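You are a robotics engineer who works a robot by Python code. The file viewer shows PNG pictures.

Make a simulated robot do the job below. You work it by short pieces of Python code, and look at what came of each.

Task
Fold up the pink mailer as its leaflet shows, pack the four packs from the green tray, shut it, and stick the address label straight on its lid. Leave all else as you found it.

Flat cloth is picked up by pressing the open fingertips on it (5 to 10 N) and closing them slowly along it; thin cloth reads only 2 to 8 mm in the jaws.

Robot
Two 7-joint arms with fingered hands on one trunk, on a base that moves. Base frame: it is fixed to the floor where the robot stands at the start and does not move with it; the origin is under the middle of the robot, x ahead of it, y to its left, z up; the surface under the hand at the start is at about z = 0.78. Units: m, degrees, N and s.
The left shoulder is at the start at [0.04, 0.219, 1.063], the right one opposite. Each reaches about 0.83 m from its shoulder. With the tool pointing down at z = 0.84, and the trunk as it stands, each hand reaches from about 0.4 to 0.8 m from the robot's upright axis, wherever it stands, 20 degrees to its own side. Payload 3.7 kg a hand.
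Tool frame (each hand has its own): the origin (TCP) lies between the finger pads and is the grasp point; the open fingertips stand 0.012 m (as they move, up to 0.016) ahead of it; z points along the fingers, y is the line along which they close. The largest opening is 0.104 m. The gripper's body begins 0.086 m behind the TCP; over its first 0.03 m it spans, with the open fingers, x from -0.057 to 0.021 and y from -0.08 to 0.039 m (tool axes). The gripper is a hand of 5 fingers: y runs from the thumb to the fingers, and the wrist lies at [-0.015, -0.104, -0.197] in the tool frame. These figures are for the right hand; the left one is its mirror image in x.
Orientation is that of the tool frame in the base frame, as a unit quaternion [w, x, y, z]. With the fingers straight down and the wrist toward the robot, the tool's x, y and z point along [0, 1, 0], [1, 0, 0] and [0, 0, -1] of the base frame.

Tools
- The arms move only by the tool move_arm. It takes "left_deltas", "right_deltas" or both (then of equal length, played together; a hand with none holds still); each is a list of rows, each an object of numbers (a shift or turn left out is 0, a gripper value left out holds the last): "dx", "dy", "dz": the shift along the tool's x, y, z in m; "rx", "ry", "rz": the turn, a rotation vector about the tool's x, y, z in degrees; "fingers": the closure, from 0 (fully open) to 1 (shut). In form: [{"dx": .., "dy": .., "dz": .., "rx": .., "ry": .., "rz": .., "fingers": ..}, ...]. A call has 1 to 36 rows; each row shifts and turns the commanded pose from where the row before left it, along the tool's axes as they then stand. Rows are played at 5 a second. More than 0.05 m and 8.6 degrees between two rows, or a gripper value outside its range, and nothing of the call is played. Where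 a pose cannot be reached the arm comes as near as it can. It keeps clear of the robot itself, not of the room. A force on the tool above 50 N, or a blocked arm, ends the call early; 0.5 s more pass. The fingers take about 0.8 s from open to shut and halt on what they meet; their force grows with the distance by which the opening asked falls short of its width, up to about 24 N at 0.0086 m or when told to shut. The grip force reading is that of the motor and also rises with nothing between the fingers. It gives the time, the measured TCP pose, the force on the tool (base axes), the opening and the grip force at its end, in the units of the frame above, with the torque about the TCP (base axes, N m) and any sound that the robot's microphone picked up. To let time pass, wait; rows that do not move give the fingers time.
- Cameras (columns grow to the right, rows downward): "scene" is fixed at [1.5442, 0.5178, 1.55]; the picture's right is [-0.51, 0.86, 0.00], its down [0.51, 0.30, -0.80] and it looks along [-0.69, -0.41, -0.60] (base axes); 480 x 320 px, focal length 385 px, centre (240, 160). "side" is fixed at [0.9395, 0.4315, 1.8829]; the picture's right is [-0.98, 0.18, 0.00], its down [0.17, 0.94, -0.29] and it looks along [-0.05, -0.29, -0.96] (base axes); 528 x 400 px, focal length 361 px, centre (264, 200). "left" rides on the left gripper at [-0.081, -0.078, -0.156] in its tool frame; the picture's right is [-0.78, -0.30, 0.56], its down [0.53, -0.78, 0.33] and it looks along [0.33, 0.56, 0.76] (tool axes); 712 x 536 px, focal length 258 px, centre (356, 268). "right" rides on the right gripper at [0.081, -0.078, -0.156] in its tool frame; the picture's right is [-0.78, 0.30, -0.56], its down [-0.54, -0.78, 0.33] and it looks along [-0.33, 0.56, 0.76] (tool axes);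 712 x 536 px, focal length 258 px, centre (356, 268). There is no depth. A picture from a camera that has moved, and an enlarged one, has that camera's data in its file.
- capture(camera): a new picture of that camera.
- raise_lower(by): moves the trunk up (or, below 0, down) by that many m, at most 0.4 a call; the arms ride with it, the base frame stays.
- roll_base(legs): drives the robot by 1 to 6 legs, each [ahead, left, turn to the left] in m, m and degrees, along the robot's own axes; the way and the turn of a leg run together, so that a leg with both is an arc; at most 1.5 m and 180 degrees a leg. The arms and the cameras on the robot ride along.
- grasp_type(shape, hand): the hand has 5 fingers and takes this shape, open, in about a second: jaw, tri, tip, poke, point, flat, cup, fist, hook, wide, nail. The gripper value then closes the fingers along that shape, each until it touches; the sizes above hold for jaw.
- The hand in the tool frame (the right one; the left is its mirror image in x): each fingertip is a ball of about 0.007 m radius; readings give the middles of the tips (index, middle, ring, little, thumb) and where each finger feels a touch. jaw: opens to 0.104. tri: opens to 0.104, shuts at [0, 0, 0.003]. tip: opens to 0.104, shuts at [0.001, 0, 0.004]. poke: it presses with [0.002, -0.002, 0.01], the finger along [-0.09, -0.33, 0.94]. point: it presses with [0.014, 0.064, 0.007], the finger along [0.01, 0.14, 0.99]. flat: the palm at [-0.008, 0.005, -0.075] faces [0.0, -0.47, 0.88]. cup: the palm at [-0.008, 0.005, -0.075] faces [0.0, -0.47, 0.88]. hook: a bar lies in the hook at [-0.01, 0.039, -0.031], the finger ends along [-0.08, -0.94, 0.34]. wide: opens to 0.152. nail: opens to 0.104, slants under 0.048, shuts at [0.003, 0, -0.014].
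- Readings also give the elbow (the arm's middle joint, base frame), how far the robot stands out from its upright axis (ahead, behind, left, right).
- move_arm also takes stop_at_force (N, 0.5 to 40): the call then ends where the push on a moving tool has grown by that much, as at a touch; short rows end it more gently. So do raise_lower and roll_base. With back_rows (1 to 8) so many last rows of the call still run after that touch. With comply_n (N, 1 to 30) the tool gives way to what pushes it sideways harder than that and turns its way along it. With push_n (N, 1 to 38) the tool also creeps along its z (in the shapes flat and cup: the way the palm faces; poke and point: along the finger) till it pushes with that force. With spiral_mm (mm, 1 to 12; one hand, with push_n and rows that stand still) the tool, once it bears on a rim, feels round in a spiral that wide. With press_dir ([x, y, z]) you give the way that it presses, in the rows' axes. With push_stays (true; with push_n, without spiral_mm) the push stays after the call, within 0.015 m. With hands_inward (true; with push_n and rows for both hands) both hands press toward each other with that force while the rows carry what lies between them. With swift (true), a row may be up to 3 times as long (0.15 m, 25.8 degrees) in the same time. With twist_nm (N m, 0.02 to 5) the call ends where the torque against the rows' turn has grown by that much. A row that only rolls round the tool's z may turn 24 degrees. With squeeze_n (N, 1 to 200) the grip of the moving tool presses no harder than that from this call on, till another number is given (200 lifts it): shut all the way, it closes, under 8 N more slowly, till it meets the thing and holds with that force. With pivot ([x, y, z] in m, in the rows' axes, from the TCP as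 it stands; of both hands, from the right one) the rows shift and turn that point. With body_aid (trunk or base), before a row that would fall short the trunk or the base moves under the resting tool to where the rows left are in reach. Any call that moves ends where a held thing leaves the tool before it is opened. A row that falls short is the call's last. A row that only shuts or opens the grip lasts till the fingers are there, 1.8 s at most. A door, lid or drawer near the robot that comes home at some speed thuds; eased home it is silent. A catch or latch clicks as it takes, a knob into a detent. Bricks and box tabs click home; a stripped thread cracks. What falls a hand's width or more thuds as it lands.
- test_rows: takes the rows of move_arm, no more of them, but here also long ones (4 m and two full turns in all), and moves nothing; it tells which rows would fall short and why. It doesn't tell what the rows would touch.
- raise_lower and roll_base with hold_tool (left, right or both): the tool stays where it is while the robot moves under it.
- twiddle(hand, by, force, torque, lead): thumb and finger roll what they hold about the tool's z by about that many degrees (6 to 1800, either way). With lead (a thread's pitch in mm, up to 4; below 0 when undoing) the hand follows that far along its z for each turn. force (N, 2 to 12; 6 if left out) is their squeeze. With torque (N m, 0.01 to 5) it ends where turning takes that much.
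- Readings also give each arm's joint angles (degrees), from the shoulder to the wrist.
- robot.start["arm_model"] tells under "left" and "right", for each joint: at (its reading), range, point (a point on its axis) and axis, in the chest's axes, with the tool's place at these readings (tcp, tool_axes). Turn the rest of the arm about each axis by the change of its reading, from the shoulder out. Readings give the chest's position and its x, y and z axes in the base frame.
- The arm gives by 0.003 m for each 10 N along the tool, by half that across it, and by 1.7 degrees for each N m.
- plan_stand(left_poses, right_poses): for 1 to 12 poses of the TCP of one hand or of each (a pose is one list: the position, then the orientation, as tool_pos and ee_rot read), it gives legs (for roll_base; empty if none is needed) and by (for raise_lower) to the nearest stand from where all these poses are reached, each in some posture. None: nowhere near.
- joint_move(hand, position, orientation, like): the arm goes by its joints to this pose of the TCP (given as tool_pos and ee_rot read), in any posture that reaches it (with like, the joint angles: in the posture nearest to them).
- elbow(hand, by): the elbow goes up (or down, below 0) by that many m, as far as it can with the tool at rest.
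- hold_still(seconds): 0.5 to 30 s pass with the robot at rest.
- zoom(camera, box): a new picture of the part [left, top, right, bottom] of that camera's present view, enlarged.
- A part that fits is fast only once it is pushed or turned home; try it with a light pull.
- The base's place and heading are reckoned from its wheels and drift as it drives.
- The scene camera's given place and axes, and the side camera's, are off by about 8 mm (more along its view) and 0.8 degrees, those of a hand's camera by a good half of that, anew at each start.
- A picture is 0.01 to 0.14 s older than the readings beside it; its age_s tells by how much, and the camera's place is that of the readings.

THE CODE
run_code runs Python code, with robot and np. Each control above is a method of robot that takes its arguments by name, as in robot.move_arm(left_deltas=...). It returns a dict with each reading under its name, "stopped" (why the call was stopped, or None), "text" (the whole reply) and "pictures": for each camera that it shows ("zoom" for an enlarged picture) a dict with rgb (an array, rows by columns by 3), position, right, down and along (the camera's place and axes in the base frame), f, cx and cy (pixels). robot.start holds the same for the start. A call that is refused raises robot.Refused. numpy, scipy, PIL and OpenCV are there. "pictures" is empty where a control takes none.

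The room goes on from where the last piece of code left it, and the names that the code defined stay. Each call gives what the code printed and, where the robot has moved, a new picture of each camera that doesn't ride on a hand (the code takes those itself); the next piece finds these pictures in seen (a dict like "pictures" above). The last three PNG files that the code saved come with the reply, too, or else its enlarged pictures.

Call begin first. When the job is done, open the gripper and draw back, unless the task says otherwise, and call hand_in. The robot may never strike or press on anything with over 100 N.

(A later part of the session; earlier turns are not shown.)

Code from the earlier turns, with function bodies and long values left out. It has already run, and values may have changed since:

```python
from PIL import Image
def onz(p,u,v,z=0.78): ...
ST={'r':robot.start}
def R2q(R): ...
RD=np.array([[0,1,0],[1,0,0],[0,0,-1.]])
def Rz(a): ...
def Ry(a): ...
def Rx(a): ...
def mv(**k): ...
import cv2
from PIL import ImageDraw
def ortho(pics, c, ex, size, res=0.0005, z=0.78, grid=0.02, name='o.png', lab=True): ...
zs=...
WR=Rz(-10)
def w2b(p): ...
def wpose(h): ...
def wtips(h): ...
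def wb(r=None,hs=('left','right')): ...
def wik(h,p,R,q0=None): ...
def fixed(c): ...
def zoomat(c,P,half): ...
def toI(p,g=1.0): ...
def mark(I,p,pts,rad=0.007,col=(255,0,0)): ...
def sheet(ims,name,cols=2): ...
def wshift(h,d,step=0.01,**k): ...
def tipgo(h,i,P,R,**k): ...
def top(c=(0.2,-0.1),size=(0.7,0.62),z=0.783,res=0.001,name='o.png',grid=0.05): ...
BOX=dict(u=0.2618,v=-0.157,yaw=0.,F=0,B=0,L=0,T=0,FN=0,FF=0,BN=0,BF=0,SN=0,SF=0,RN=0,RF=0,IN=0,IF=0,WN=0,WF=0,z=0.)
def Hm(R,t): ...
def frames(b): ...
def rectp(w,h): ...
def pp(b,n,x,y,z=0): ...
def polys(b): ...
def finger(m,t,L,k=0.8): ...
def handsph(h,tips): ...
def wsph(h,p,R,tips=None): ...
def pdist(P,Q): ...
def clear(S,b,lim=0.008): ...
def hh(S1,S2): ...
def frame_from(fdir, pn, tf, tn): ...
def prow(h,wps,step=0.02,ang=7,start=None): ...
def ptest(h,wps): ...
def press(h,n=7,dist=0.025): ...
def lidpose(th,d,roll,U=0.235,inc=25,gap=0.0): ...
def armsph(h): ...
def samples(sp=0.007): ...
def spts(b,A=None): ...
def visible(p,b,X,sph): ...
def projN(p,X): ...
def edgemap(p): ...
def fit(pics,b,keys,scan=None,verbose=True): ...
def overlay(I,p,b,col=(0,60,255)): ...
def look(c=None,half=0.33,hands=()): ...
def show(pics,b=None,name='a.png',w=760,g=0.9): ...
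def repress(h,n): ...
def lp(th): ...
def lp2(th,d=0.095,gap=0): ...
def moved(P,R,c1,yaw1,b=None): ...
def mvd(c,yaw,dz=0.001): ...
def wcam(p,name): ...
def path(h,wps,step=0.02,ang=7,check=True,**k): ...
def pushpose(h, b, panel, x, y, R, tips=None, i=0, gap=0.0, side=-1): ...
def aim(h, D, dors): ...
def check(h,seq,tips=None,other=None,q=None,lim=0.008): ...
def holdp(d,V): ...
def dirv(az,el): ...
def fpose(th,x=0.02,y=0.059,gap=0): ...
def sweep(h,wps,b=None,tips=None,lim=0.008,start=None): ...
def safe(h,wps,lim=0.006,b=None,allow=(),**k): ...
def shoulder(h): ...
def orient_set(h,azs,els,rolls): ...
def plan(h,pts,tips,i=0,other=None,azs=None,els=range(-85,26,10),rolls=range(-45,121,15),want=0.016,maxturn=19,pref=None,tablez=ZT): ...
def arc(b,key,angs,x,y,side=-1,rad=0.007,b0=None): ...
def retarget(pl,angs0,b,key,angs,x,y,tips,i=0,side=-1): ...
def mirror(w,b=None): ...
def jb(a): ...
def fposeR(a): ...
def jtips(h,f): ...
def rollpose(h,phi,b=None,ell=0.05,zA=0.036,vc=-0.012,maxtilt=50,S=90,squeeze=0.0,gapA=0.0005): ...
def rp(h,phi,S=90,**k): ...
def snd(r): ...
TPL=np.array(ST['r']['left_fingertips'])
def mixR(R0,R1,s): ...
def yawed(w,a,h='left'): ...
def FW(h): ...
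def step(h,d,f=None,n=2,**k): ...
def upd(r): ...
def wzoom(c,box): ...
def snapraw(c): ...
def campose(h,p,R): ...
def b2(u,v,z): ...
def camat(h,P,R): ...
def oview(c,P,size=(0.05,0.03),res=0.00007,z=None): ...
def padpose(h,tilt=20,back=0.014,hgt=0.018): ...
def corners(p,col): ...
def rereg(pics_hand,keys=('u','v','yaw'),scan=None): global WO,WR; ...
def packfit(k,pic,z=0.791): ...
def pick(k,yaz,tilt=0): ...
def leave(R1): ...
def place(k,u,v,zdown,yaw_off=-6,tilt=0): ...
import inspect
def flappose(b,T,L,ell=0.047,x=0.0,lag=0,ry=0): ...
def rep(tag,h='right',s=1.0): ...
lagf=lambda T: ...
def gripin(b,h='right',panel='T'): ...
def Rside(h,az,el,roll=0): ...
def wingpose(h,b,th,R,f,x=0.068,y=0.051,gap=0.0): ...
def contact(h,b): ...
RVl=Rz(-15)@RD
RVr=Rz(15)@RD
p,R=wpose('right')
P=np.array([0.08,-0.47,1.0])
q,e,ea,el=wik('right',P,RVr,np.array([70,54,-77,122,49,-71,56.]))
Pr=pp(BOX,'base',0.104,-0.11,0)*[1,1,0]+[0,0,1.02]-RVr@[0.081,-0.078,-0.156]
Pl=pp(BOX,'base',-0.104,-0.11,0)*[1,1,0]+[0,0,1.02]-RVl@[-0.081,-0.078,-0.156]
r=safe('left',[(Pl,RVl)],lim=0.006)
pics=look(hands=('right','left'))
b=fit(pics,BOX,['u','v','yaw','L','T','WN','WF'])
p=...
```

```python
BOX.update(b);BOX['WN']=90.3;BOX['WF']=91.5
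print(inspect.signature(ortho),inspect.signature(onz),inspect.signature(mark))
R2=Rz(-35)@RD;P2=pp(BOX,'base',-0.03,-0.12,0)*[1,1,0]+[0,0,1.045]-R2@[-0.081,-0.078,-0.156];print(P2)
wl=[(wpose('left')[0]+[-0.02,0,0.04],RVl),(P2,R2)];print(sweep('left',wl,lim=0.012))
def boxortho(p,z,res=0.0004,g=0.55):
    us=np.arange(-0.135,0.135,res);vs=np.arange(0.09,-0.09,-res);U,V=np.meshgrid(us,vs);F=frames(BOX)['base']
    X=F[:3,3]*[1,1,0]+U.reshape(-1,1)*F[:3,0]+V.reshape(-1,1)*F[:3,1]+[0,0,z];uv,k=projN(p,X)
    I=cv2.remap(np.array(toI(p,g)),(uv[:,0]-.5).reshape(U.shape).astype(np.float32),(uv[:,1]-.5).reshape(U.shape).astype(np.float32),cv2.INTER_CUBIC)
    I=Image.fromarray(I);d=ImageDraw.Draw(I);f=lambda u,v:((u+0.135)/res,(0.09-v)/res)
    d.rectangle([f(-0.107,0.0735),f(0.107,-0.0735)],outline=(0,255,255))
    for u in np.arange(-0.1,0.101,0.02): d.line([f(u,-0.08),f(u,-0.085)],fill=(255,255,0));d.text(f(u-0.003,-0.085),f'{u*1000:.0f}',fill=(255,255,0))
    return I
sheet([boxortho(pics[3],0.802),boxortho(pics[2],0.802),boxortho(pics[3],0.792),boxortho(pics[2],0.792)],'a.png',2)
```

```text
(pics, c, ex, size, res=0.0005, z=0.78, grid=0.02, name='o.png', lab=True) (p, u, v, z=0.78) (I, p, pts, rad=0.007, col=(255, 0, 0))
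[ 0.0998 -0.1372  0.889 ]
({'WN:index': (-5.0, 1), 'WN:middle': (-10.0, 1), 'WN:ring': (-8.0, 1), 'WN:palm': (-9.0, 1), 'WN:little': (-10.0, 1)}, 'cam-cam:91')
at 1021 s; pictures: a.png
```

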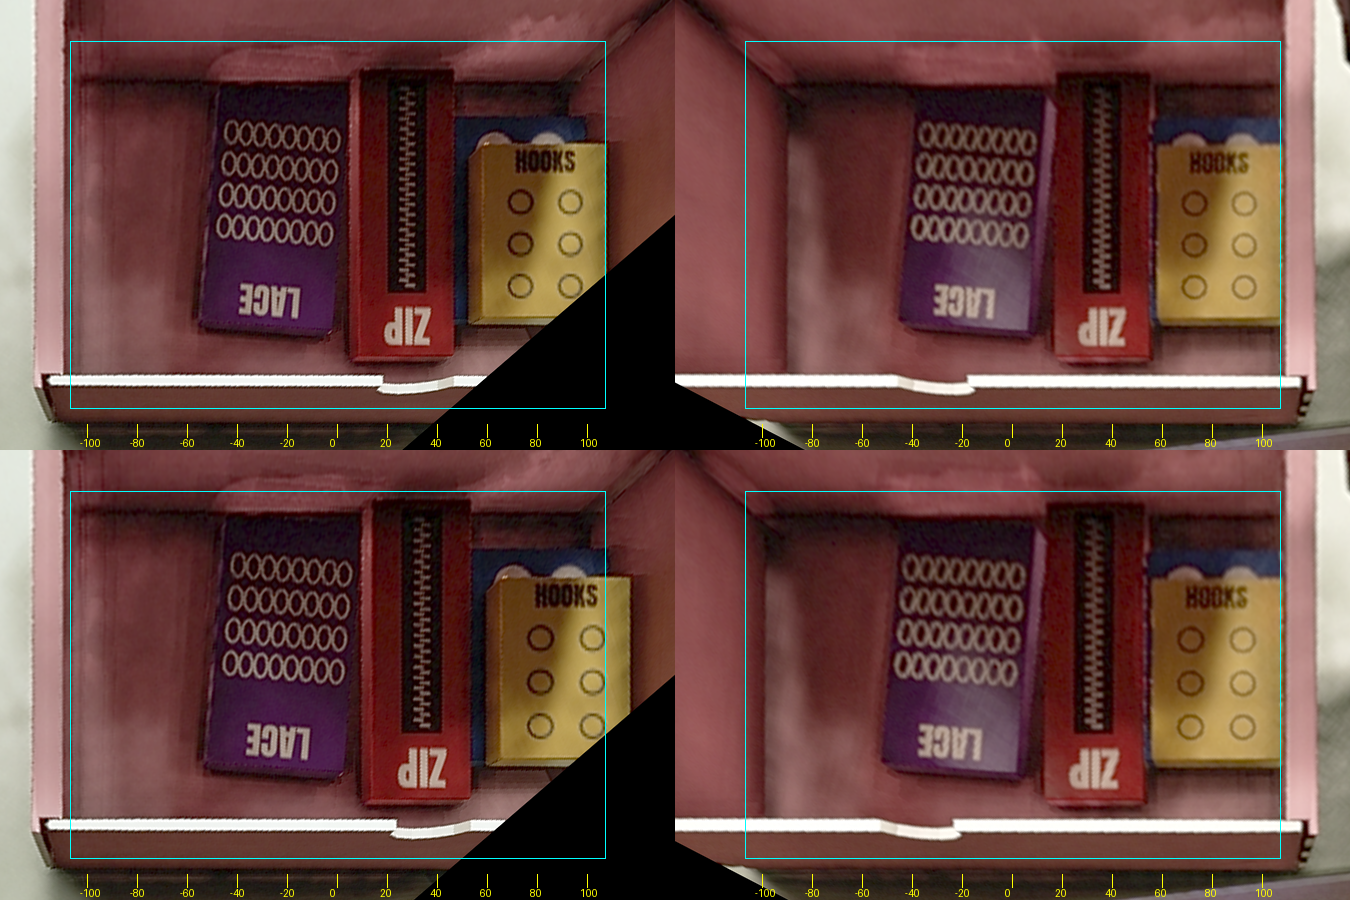

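```python
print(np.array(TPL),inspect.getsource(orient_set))
pts=[(b2(u,-0.005,0.810),BOX) for u in(0.085,0.06)]
sol=plan('left',pts,TPL,0,azs=range(-110,21,10),els=range(-85,-19,10),rolls=range(-45,61,15),want=0.012,pref=lambda lab:((lab[:,1]+35)/15)**2)
for w in sol: check('left',[(w,BOX,'pt')],TPL,lim=0.012)
Rj=Rz(BOX['yaw']+90)@RD
for yw in(0,-10,10):
  for u,v in((0.082,0.0),(0.082,-0.004)):
    check('left',[((b2(u,v,0.7945),Rz(yw)@Rj),BOX,f'jaw {yw} {u} {v}')],jtips('left',0.06),lim=0.008)
```

```text
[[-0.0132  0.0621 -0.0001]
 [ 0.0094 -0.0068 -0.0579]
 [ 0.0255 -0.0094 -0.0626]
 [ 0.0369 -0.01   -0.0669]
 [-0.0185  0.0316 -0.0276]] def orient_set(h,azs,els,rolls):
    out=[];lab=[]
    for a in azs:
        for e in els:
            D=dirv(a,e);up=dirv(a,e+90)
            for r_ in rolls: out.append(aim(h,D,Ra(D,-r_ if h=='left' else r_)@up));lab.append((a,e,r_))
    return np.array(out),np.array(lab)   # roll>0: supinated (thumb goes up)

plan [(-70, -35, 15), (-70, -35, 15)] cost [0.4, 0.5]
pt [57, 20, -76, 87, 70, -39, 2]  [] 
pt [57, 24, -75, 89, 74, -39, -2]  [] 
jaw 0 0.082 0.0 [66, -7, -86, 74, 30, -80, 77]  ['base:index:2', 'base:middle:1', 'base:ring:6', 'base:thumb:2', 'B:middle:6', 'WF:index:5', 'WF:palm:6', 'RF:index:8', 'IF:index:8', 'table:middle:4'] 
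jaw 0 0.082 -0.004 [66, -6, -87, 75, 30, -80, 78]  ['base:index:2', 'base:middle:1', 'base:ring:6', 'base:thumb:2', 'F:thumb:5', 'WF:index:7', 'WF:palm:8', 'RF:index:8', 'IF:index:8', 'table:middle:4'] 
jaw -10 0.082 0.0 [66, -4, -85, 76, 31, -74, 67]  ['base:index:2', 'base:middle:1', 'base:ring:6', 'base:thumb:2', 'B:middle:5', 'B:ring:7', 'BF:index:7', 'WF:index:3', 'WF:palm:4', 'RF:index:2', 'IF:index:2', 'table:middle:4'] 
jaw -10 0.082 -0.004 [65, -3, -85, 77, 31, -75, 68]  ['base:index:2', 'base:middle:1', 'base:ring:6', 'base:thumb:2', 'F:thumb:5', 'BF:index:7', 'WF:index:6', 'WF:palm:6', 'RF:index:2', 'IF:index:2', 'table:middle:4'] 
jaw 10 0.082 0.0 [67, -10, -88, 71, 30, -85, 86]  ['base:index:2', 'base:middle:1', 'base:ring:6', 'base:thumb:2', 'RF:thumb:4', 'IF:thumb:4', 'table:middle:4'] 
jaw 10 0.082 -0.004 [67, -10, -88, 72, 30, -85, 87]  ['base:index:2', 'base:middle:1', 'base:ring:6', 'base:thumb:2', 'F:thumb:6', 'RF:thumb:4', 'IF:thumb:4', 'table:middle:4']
at 1021 s; pictures: none, as the robot has not moved
```

```python
p,R=wpose('right');r=path('right',[(p+[-0.01,-0.05,0.07],R)],step=0.03)
p,R=wpose('left');r=path('left',[(p+[-0.02,0.04,0.07],R)],step=0.03)
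r=upd(robot.grasp_type(shape='point',hand='left'))
pP,RP=sol[0];p,R=wpose('left');bu,bv=frames(BOX)['base'][:3,0],frames(BOX)['base'][:3,1]
wl=[(pP-0.16*bu-0.10*bv+[0,0,0.11],mixR(R,RP,0.7)),(pP-0.04*bu-0.045*bv+[0,0,0.075],RP),(pP+[0,0,0.012],RP)]
print(sweep('left',wl,lim=0.012),ptest('left',wl))
r=safe('left',wl,lim=0.006)
r=wshift('left',[0,0,-0.022],step=0.003,stop_at_force=2.0);wb(r,('left',));print(wtips('left')[0])
pics=look(hands=('right','left'));show(pics,BOX,'a.png',g=0.7)
```

```text
({'F:thumb': (11.0, 2)}, 'index-index:129') every row is in reach
t 1029.4 stopped: stopped in row 8 (left hand): the force on the tool changed by as much as was asked; the commanded pose now lies on the row's line, as far along as the tool got
  left [ 0.0702 -0.2281  0.7891] y [ 0.51 -0.83  0.22] z [-0.07 -0.3  -0.95] F [ 0.1 -0.7  0.3] gap 0.0002 grip 0.1 J [62, 22, -83, 87, 73, -34, 4]
  >> left_touch: [[-0.0132, 0.062, 0.0045], -, -, -, -]
[ 0.0904 -0.2871  0.806 ]
at 1029 s; pictures: scene, side, a.png
```

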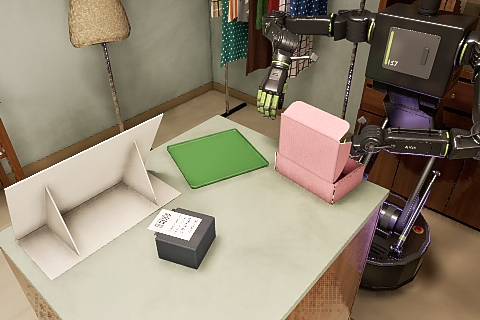

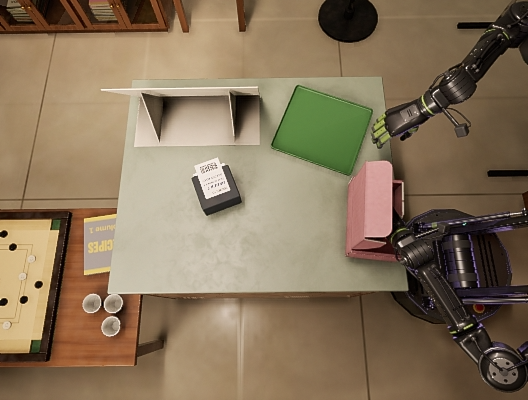

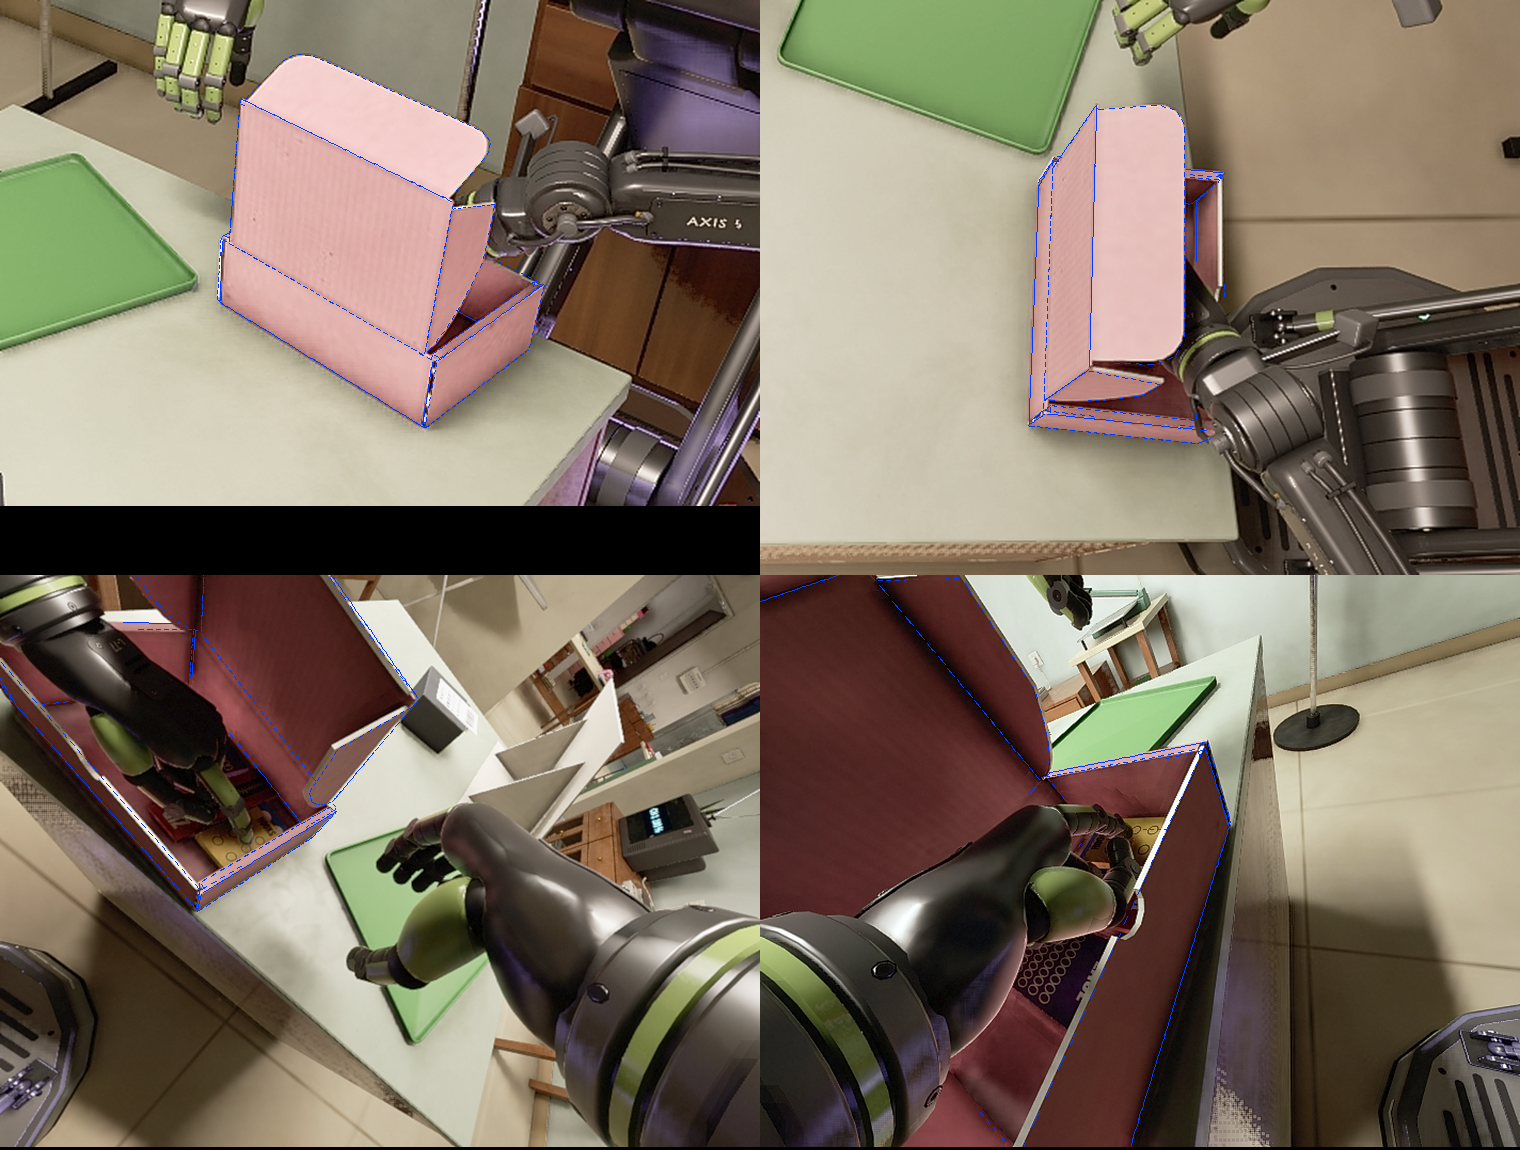

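```python
R=wpose('left')[1];e=R.T@(-bu*0.002)
r=mv(left_deltas=[{},{}]+[dict(dx=float(e[0]),dy=float(e[1]),dz=float(e[2])) for _ in range(11)],push_n=2,press_dir=[float(x) for x in R.T@[0,0,-1]]);wb(r,('left',));print(wtips('left')[0])
pics=look(hands=('right','left'));b=fit(pics[:3],BOX,['u','v','yaw']);show(pics,b,'a.png',g=0.7);BOX.update(b)
sheet([boxortho(pics[3],0.80),boxortho(pics[2],0.80)],'b.png',2)
```

```text
t 1032.3 stopped: None
  left [ 0.0715 -0.2069  0.7895] y [ 0.51 -0.83  0.23] z [-0.07 -0.3  -0.95] F [ 0.2 -0.1  2.7] gap 0.096 grip 0.1 J [61, 25, -83, 89, 76, -34, 1]
  >> left_touch: [[-0.0126, 0.0611, 0.0056], -, -, -, -]
[ 0.0909 -0.2648  0.8072]
fit {'u': 0.1057, 'v': -0.2017, 'yaw': -96.4}
at 1032 s; pictures: scene, side, a.png, b.png
```

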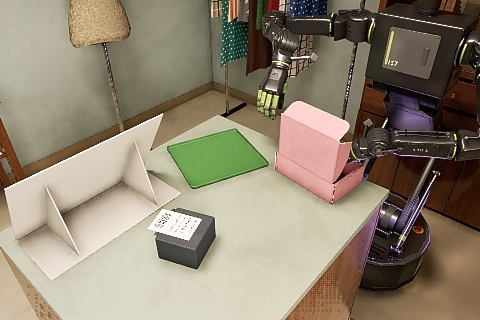

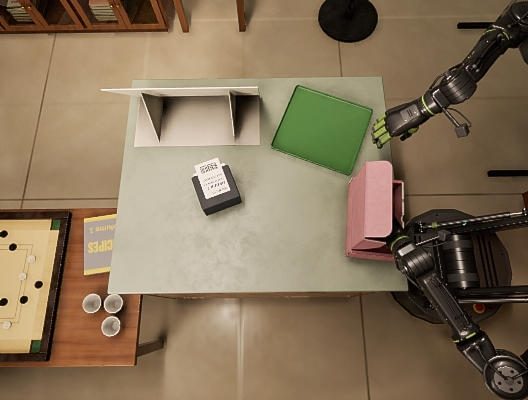

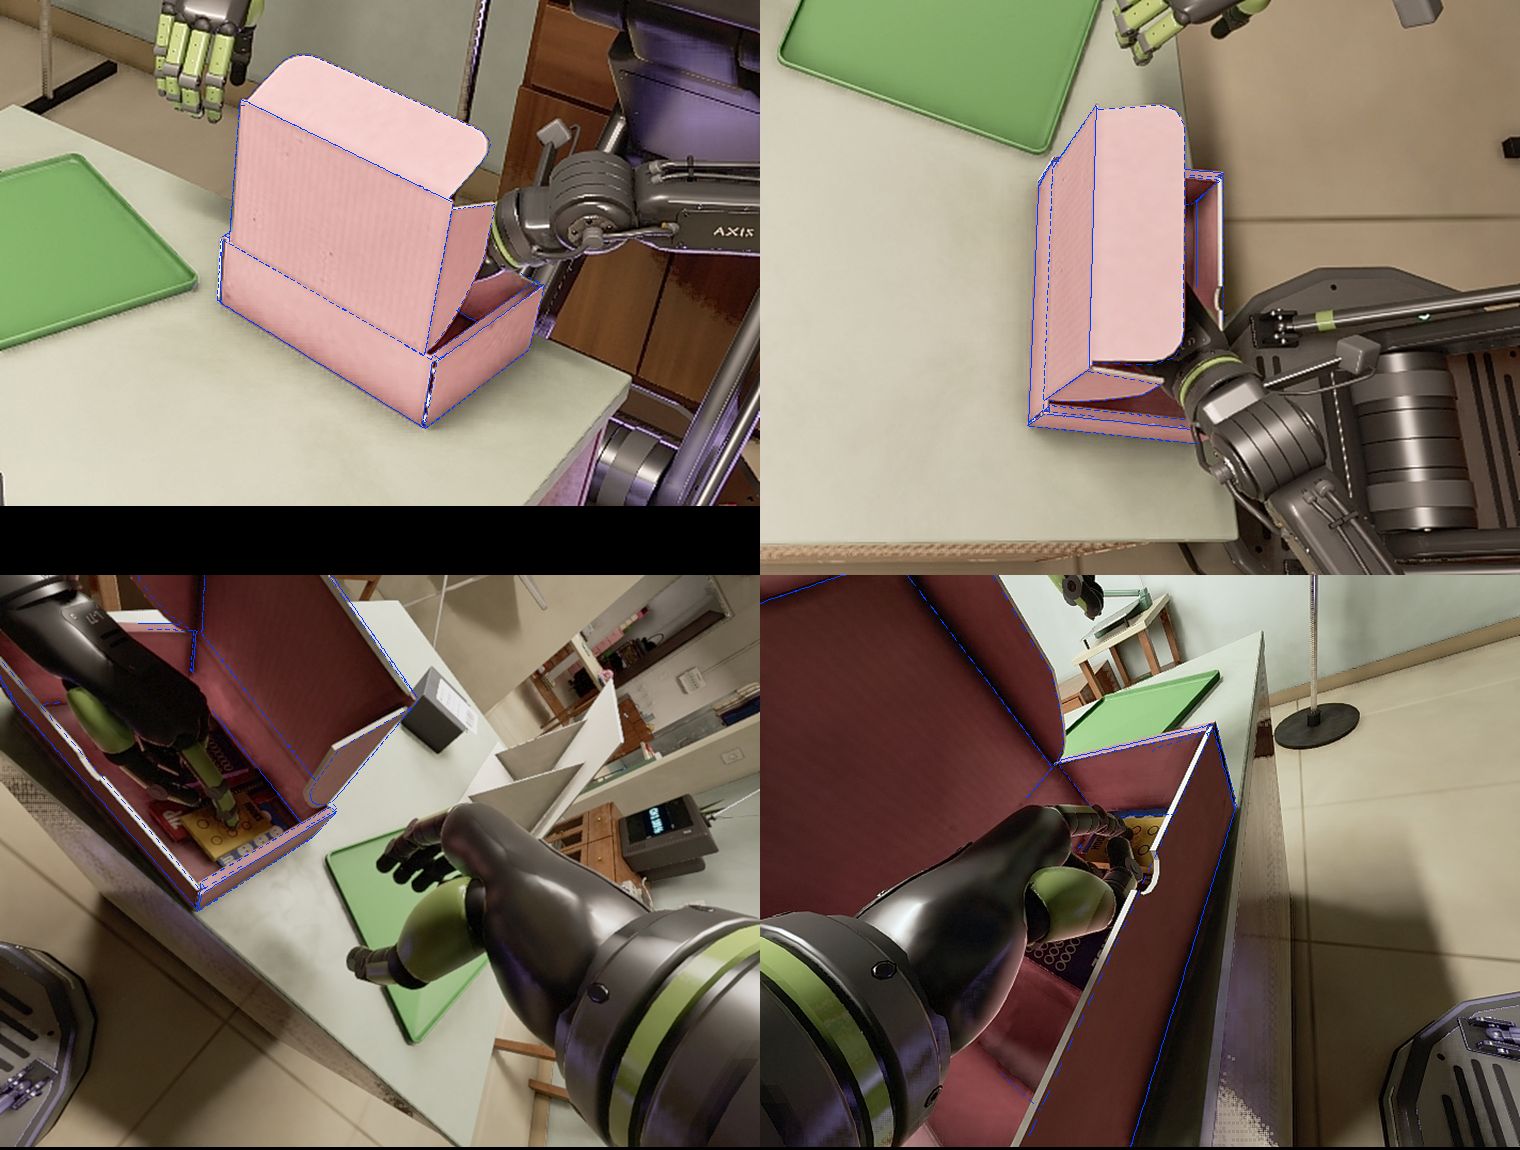

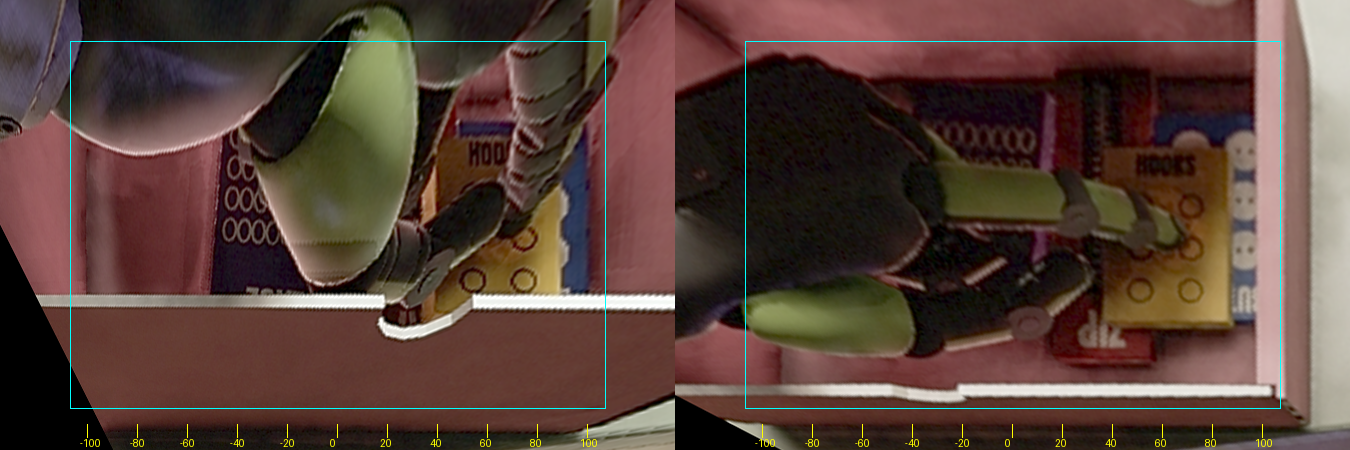

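```python
def drag(h,d,n,push=2):
    R=wpose(h)[1];e=R.T@(np.array(d)/n)
    return mv(**{h+'_deltas':[{},{}]+[dict(dx=float(e[0]),dy=float(e[1]),dz=float(e[2])) for _ in range(n)]},push_n=push,press_dir=[float(x) for x in R.T@[0,0,-1]])
r=drag('left',-bu*0.008,4)
r=wshift('left',[0,0,0.012],step=0.004)
t=np.array(ST['r']['left_fingertips'][0]);r=safe('left',[(b2(0.091,0.0,0.818)-RP@t,RP),(b2(0.091,0.0,0.804)-RP@t,RP)],lim=0.004,step=0.008)
r=wshift('left',[0,0,-0.014],step=0.002,stop_at_force=2.0);wb(r,('left',));print(wtips('left')[0])
r=drag('left',-bu*0.022,11,push=2.5);wb(r,('left',));print(wtips('left')[0])
r=wshift('left',[0,0,0.02],step=0.004)
pics=look(hands=('right','left'));b=fit(pics[:3],BOX,['u','v','yaw']);BOX.update(b)
sheet([boxortho(pics[3],0.792),boxortho(pics[2],0.792)],'b.png',2)
```

```text
t 1038.8 stopped: stopped in row 6 (left hand): the force on the tool changed by as much as was asked; the commanded pose now lies on the row's line, as far along as the tool got
  left [ 0.0753 -0.2346  0.7791] y [ 0.51 -0.83  0.22] z [-0.08 -0.3  -0.95] F [-1.1 -0.2  0.9] gap 0.0 grip 0.0 J [60, 20, -82, 85, 73, -34, 2]
  >> left_touch: [[-0.0132, 0.0619, 0.0051], -, -, -, -]
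[ 0.0957 -0.2928  0.797 ]
t 1041.9 stopped: None
  left [ 0.076  -0.2123  0.7803] y [ 0.51 -0.83  0.23] z [-0.07 -0.31 -0.95] F [-0.8 -0.5  3.5] gap 0.096 grip 0.0 J [60, 23, -82, 86, 76, -34, -1]
  >> left_touch: [[-0.0128, 0.061, 0.0057], -, -, -, -]
[ 0.0956 -0.2705  0.7975]
fit {'u': 0.1055, 'v': -0.2017, 'yaw': -96.3}
at 1043 s; pictures: scene, side, b.png
```

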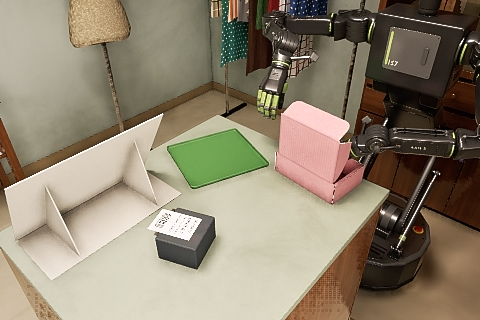

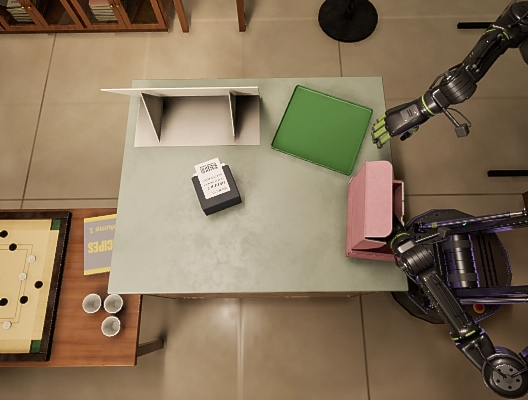

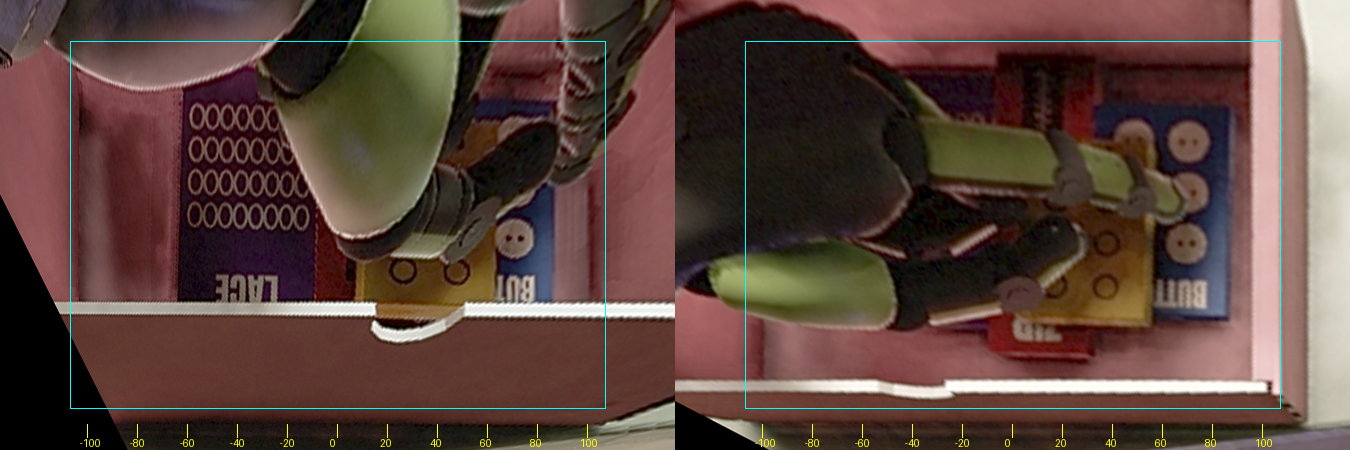

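```python
p,R=wpose('left')
r=safe('left',[(p-0.01*bu-0.03*bv+[0,0,0.06],R),(p-0.12*bu-0.085*bv+[0,0,0.10],R),(np.array([0.04,0.02,0.90]),R)],lim=0.005)
from scipy.optimize import brentq
def corner(b,L,T,elev,ell=0.042,u=0.0,ry=8,f=None,gap=0.0):
    bb=dict(b,L=L,T=T);R=Rz(b['yaw']+90)@RD@Rx(-elev)@Ry(ry);Pt=pp(bb,'T',u,ell,-(0.010+gap));FL=frames(bb)['L']
    def fing(f):
        t=jtips('right',f);X=(Pt+(t[:3]-t[4])@R.T-FL[:3,3])@FL[:3,:3];return X
    if f is None:
        try: f=brentq(lambda f:fing(f)[:,2].max()+0.0085,0.0,0.95)
        except ValueError: f=0.0
    return (Pt-R@jtips('right',f)[4],R,round(f,3)),bb,fing(f)
for L,T,el,f in((3,64,-5,0.3),(15,70,-5,0.3),(30,73,-5,0.3),(45,74,-5,None),(52,78,2,None),(55,92,10,None),(56,105,18,None),(62,105,24,None),(67,105,28,None)):
    w,bb,X=corner(BOX,L,T,el,f=f);check('right',[(w[:2],bb,f'L{L} T{T} f{w[2]} p{w[0].round(3)} fing x{X[1,1]:.3f} z{X[:,2].max():.4f}')],jtips('right',w[2]),lim=0.004)
```

```text
L3 T64 f0.3 p[ 0.19  -0.212  1.024] fing x0.161 z-0.0523 [98, 27, -84, 84, 70, -80, 68]  ['T:thumb:-0'] 
L15 T70 f0.3 p[ 0.154 -0.208  1.009] fing x0.140 z-0.0453 [98, 30, -87, 94, 69, -80, 75]  ['T:thumb:0'] 
L30 T73 f0.3 p[ 0.116 -0.204  0.982] fing x0.118 z-0.0338 [97, 33, -88, 104, 66, -81, 83]  ['T:thumb:-0'] 
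L45 T74 f0.447 p[ 0.079 -0.199  0.949] fing x0.111 z-0.0085 [93, 34, -90, 113, 61, -82, 91]  ['L:index:2', 'L:middle:0', 'L:ring:2', 'T:thumb:0'] 
L52 T78 f0.426 p[ 0.07  -0.198  0.933] fing x0.107 z-0.0085 [88, 35, -89, 120, 49, -85, 96]  ['L:index:2', 'L:middle:0', 'L:ring:2', 'T:thumb:0'] 
L55 T92 f0.446 p[ 0.071 -0.198  0.921] fing x0.103 z-0.0085 [80, 35, -87, 124, 34, -90, 97]  ['L:index:2', 'L:middle:0', 'L:ring:2', 'T:thumb:0'] 
L56 T105 f0.508 p[ 0.073 -0.198  0.916] fing x0.103 z-0.0085 [70, 34, -82, 127, 19, -94, 94]  ['L:index:1', 'L:middle:-0', 'L:ring:2', 'T:thumb:-0'] 
L62 T105 f0.508 p[ 0.067 -0.197  0.904] fing x0.103 z-0.0085 [53, 32, -73, 129, 1, -96, 84]  ['L:index:1', 'L:middle:-0', 'L:ring:2', 'T:thumb:-0'] 
L67 T105 f0.499 p[ 0.063 -0.197  0.893] fing x0.102 z-0.0085 [40, 29, -65, 130, -12, -93, 75]  ['L:index:2', 'L:middle:0', 'L:ring:2', 'T:thumb:0']
at 1047 s; pictures: scene, side
```

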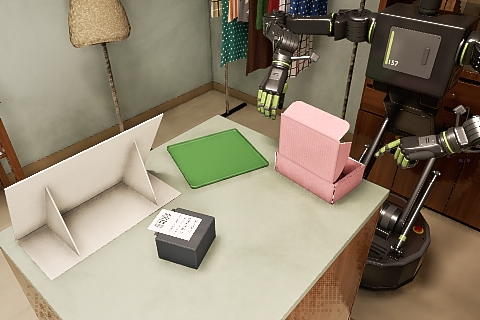

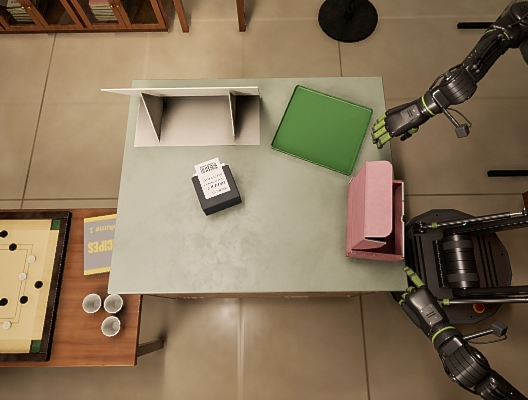

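```python
w0=corner(BOX,BOX['L'],BOX['T'],-5,f=0.3,gap=0.008,u=-0.005)[0];p,R=wpose('right')
r=mv(right_deltas=[dict(fingers=0.3),{}])
r=safe('right',[(np.array([0.09,-0.40,1.05]),mixR(R,w0[1],0.4)),(w0[0]+[-0.02,-0.06,0.045],w0[1]),(w0[0],w0[1])],lim=0.005);wb(r,('right',))
r=path('right',[corner(BOX,L,T,-5,f=0.3,u=-0.005)[0][:2] for L,T in((3,65),(8,68),(15,71),(22,73),(30,74))],step=0.005);rep('L30')
pics=look(hands=('right','left'));b=fit(pics,dict(BOX,L=30,T=72),['u','v','yaw','L','T','WN'],scan={'L':range(15,40,2),'T':range(55,95,2)});show(pics,b,'a.png',g=0.75);wb(None,('right',))
```

```text
t 1051.1 stopped: None
  right [ 0.1943 -0.2088  1.0318] y [ 0.99 -0.11 -0.09] z [-0.07  0.15 -0.99] F [-0.2  0.3 -0.3] gap 0.0733 grip 0.1 J [93, 25, -73, 82, 64, -87, 64]
L30 F [-0.2 -0.6  1.7] M [-0.03   0.056  0.05 ] p [ 0.1176 -0.1972  0.9827] gap 0.0728 grip 0.0 Fo [-0.1  0.2  0.7]
fit {'u': 0.1054, 'v': -0.2019, 'yaw': -96.4, 'L': 23.2, 'T': 81.2, 'WN': 90.8}
t 1056.8 stopped: None
  right [ 0.1176 -0.1972  0.9827] y [ 0.99 -0.11 -0.09] z [-0.07  0.15 -0.99] F [0.2 0.  1.5] gap 0.0728 grip 0.0 J [86, 31, -75, 104, 59, -90, 79]
  >> right_touch: [-, -, -, -, [-0.002, -0.0448, 0.0098]]
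at 1057 s; pictures: scene, side, a.png
```

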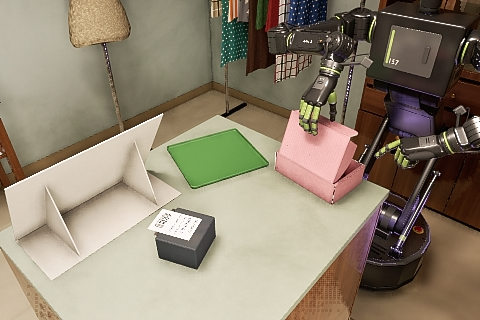

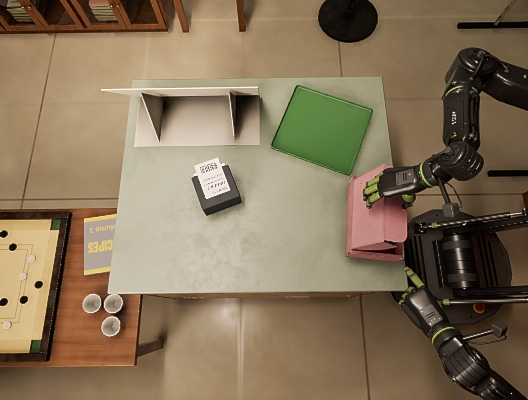

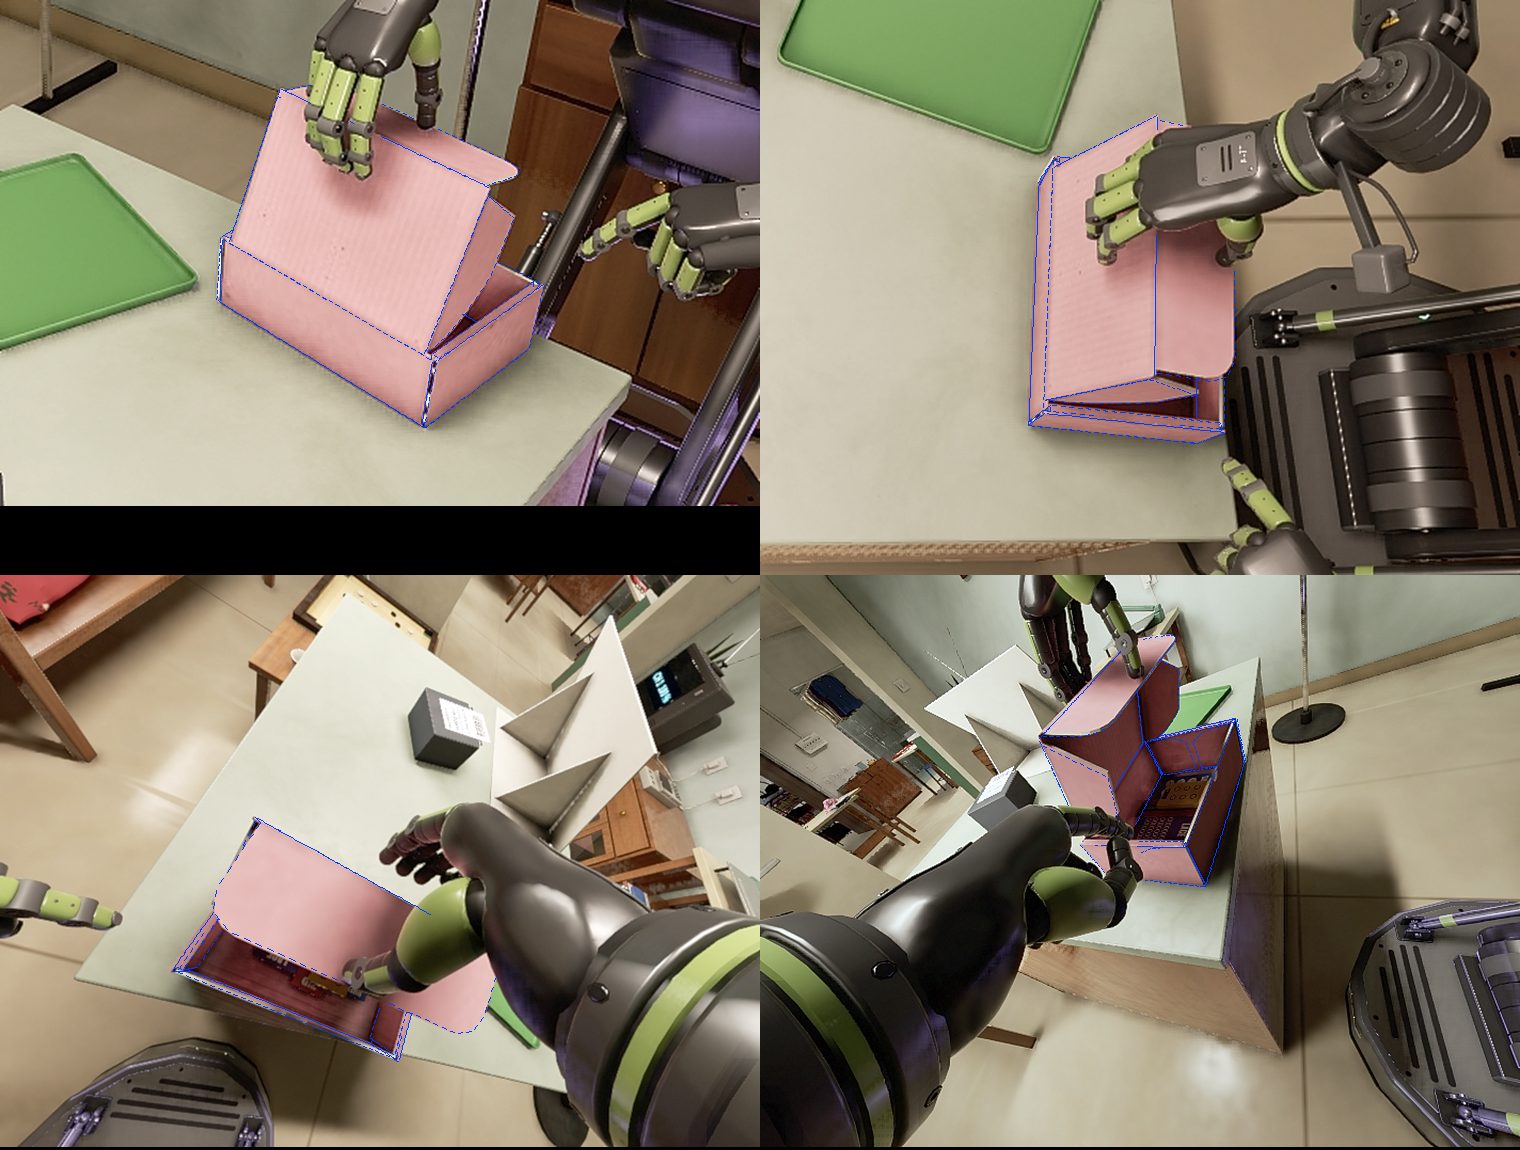

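```python
BOX.update(b)
def cc(b):
    t=wtips('right');FT,FL=frames(b)['T'],frames(b)['L'];a=FT[:3,:3].T@(t[4]-FT[:3,3]);f=(t[:4]-FL[:3,3])@FL[:3,:3]
    print('thumb in flap',a.round(4),'fingers in lid',f.round(4).tolist());return a,f
cc(BOX)
for L,T,el,ell in((24,82,-8,0.052),(24,82,-12,0.052),(30,80,-8,0.05),(36,80,-6,0.046),(42,78,-4,0.044),(48,78,0,0.042)):
    w,bb,X=corner(BOX,L,T,el,ell=ell,u=-0.008);check('right',[(w[:2],bb,f'L{L} T{T} f{w[2]} p{w[0].round(3)} fing x{X[1,1]:.3f} z{X[:,2].max():.4f}')],jtips('right',w[2]),lim=0.004)
```

```text
thumb in flap [-0.0065  0.0578 -0.0085] fingers in lid [[-0.0123, 0.1225, -0.0223], [0.004, 0.1205, -0.0222], [0.0202, 0.1218, -0.0231], [0.0374, 0.1301, -0.0304]]
L24 T82 f0.474 p[ 0.112 -0.195  0.983] fing x0.125 z-0.0085 [97, 31, -89, 102, 70, -81, 83]  ['L:index:2', 'L:middle:-0', 'L:ring:2', 'T:thumb:-0'] 
L24 T82 f0.441 p[ 0.113 -0.195  0.98 ] fing x0.120 z-0.0085 [97, 30, -89, 99, 74, -81, 80]  ['L:index:2', 'L:middle:-0', 'L:ring:2', 'T:thumb:-0'] 
L30 T80 f0.454 p[ 0.101 -0.194  0.973] fing x0.120 z-0.0085 [97, 32, -90, 105, 69, -81, 85]  ['L:index:2', 'L:middle:0', 'L:ring:2', 'T:thumb:0'] 
L36 T80 f0.464 p[ 0.093 -0.193  0.963] fing x0.116 z-0.0085 [95, 32, -90, 109, 65, -81, 89]  ['L:index:2', 'L:middle:-0', 'L:ring:2', 'T:thumb:-0'] 
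L42 T78 f0.453 p[ 0.084 -0.192  0.953] fing x0.113 z-0.0085 [93, 33, -90, 113, 60, -82, 92]  ['L:index:2', 'L:middle:-0', 'L:ring:2', 'T:thumb:-0'] 
L48 T78 f0.455 p[ 0.076 -0.191  0.942] fing x0.111 z-0.0085 [91, 33, -90, 117, 53, -84, 96]  ['L:index:2', 'L:middle:-0', 'L:ring:2', 'T:thumb:-0']
at 1057 s; pictures: none, as the robot has not moved
```

```python
w=corner(BOX,24,83,-8,ell=0.052,u=-0.008,f=0.46)[0];r=path('right',[w],step=0.002);r=mv(right_deltas=[{},{}]);rep('L24');wb(None,('right',))
r=path('right',[corner(BOX,L,T,el,ell=ell,u=-0.008,f=0.46)[0][:2] for L,T,el,ell in((30,82,-8,0.05),(36,82,-6,0.047),(42,81,-4,0.045))],step=0.004);rep('L42')
pics=look(hands=('right','left'));b=fit(pics,dict(BOX,L=42,T=81),['u','v','yaw','L','T','WN'],scan={'L':range(25,55,2),'T':range(60,100,2)});show(pics,b,'a.png',g=0.75);wb(None,('right',));cc(b)
```

```text
L24 F [-0.2 -0.2  1.6] M [-0.009  0.049 -0.01 ] p [ 0.1113 -0.1967  0.9812] gap 0.0562 grip 0.1 Fo [-0.2 -0.4  0.1]
t 1059.8 stopped: None
  right [ 0.1113 -0.1967  0.9812] y [ 0.99 -0.11 -0.14] z [-0.12  0.15 -0.98] F [ 0.4 -0.1  2.1] gap 0.0562 grip 0.1 J [86, 30, -74, 103, 62, -91, 78]
  >> right_touch: [-, [-0.0119, 0.0305, 0.0069], -, -, [-0.0045, -0.0374, 0.0106]]
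L42 F [0.  0.7 4. ] M [-0.016 -0.023  0.02 ] p [ 0.0842 -0.1906  0.9519] gap 0.0561 grip 0.1 Fo [-0.9 -0.1  0.5]
fit {'u': 0.1047, 'v': -0.2021, 'yaw': -96.3, 'L': 40.1, 'T': 83.0, 'WN': 90.8}
t 1063.6 stopped: None
  right [ 0.0842 -0.1906  0.9519] y [ 0.99 -0.11 -0.06] z [-0.05  0.14 -0.99] F [0.2 1.1 3.2] gap 0.0561 grip 0.1 J [82, 32, -77, 113, 54, -91, 86]
  >> right_touch: [-, [-0.0134, 0.0331, 0.0111], -, -, [-0.0015, -0.0317, 0.0082]]
thumb in flap [-0.0103  0.0482 -0.01  ] fingers in lid [[-0.0161, 0.1132, -0.0081], [0.0011, 0.112, -0.0055], [0.0177, 0.1127, -0.007], [0.0342, 0.1185, -0.0142]]
at 1064 s; pictures: scene, side, a.png
```

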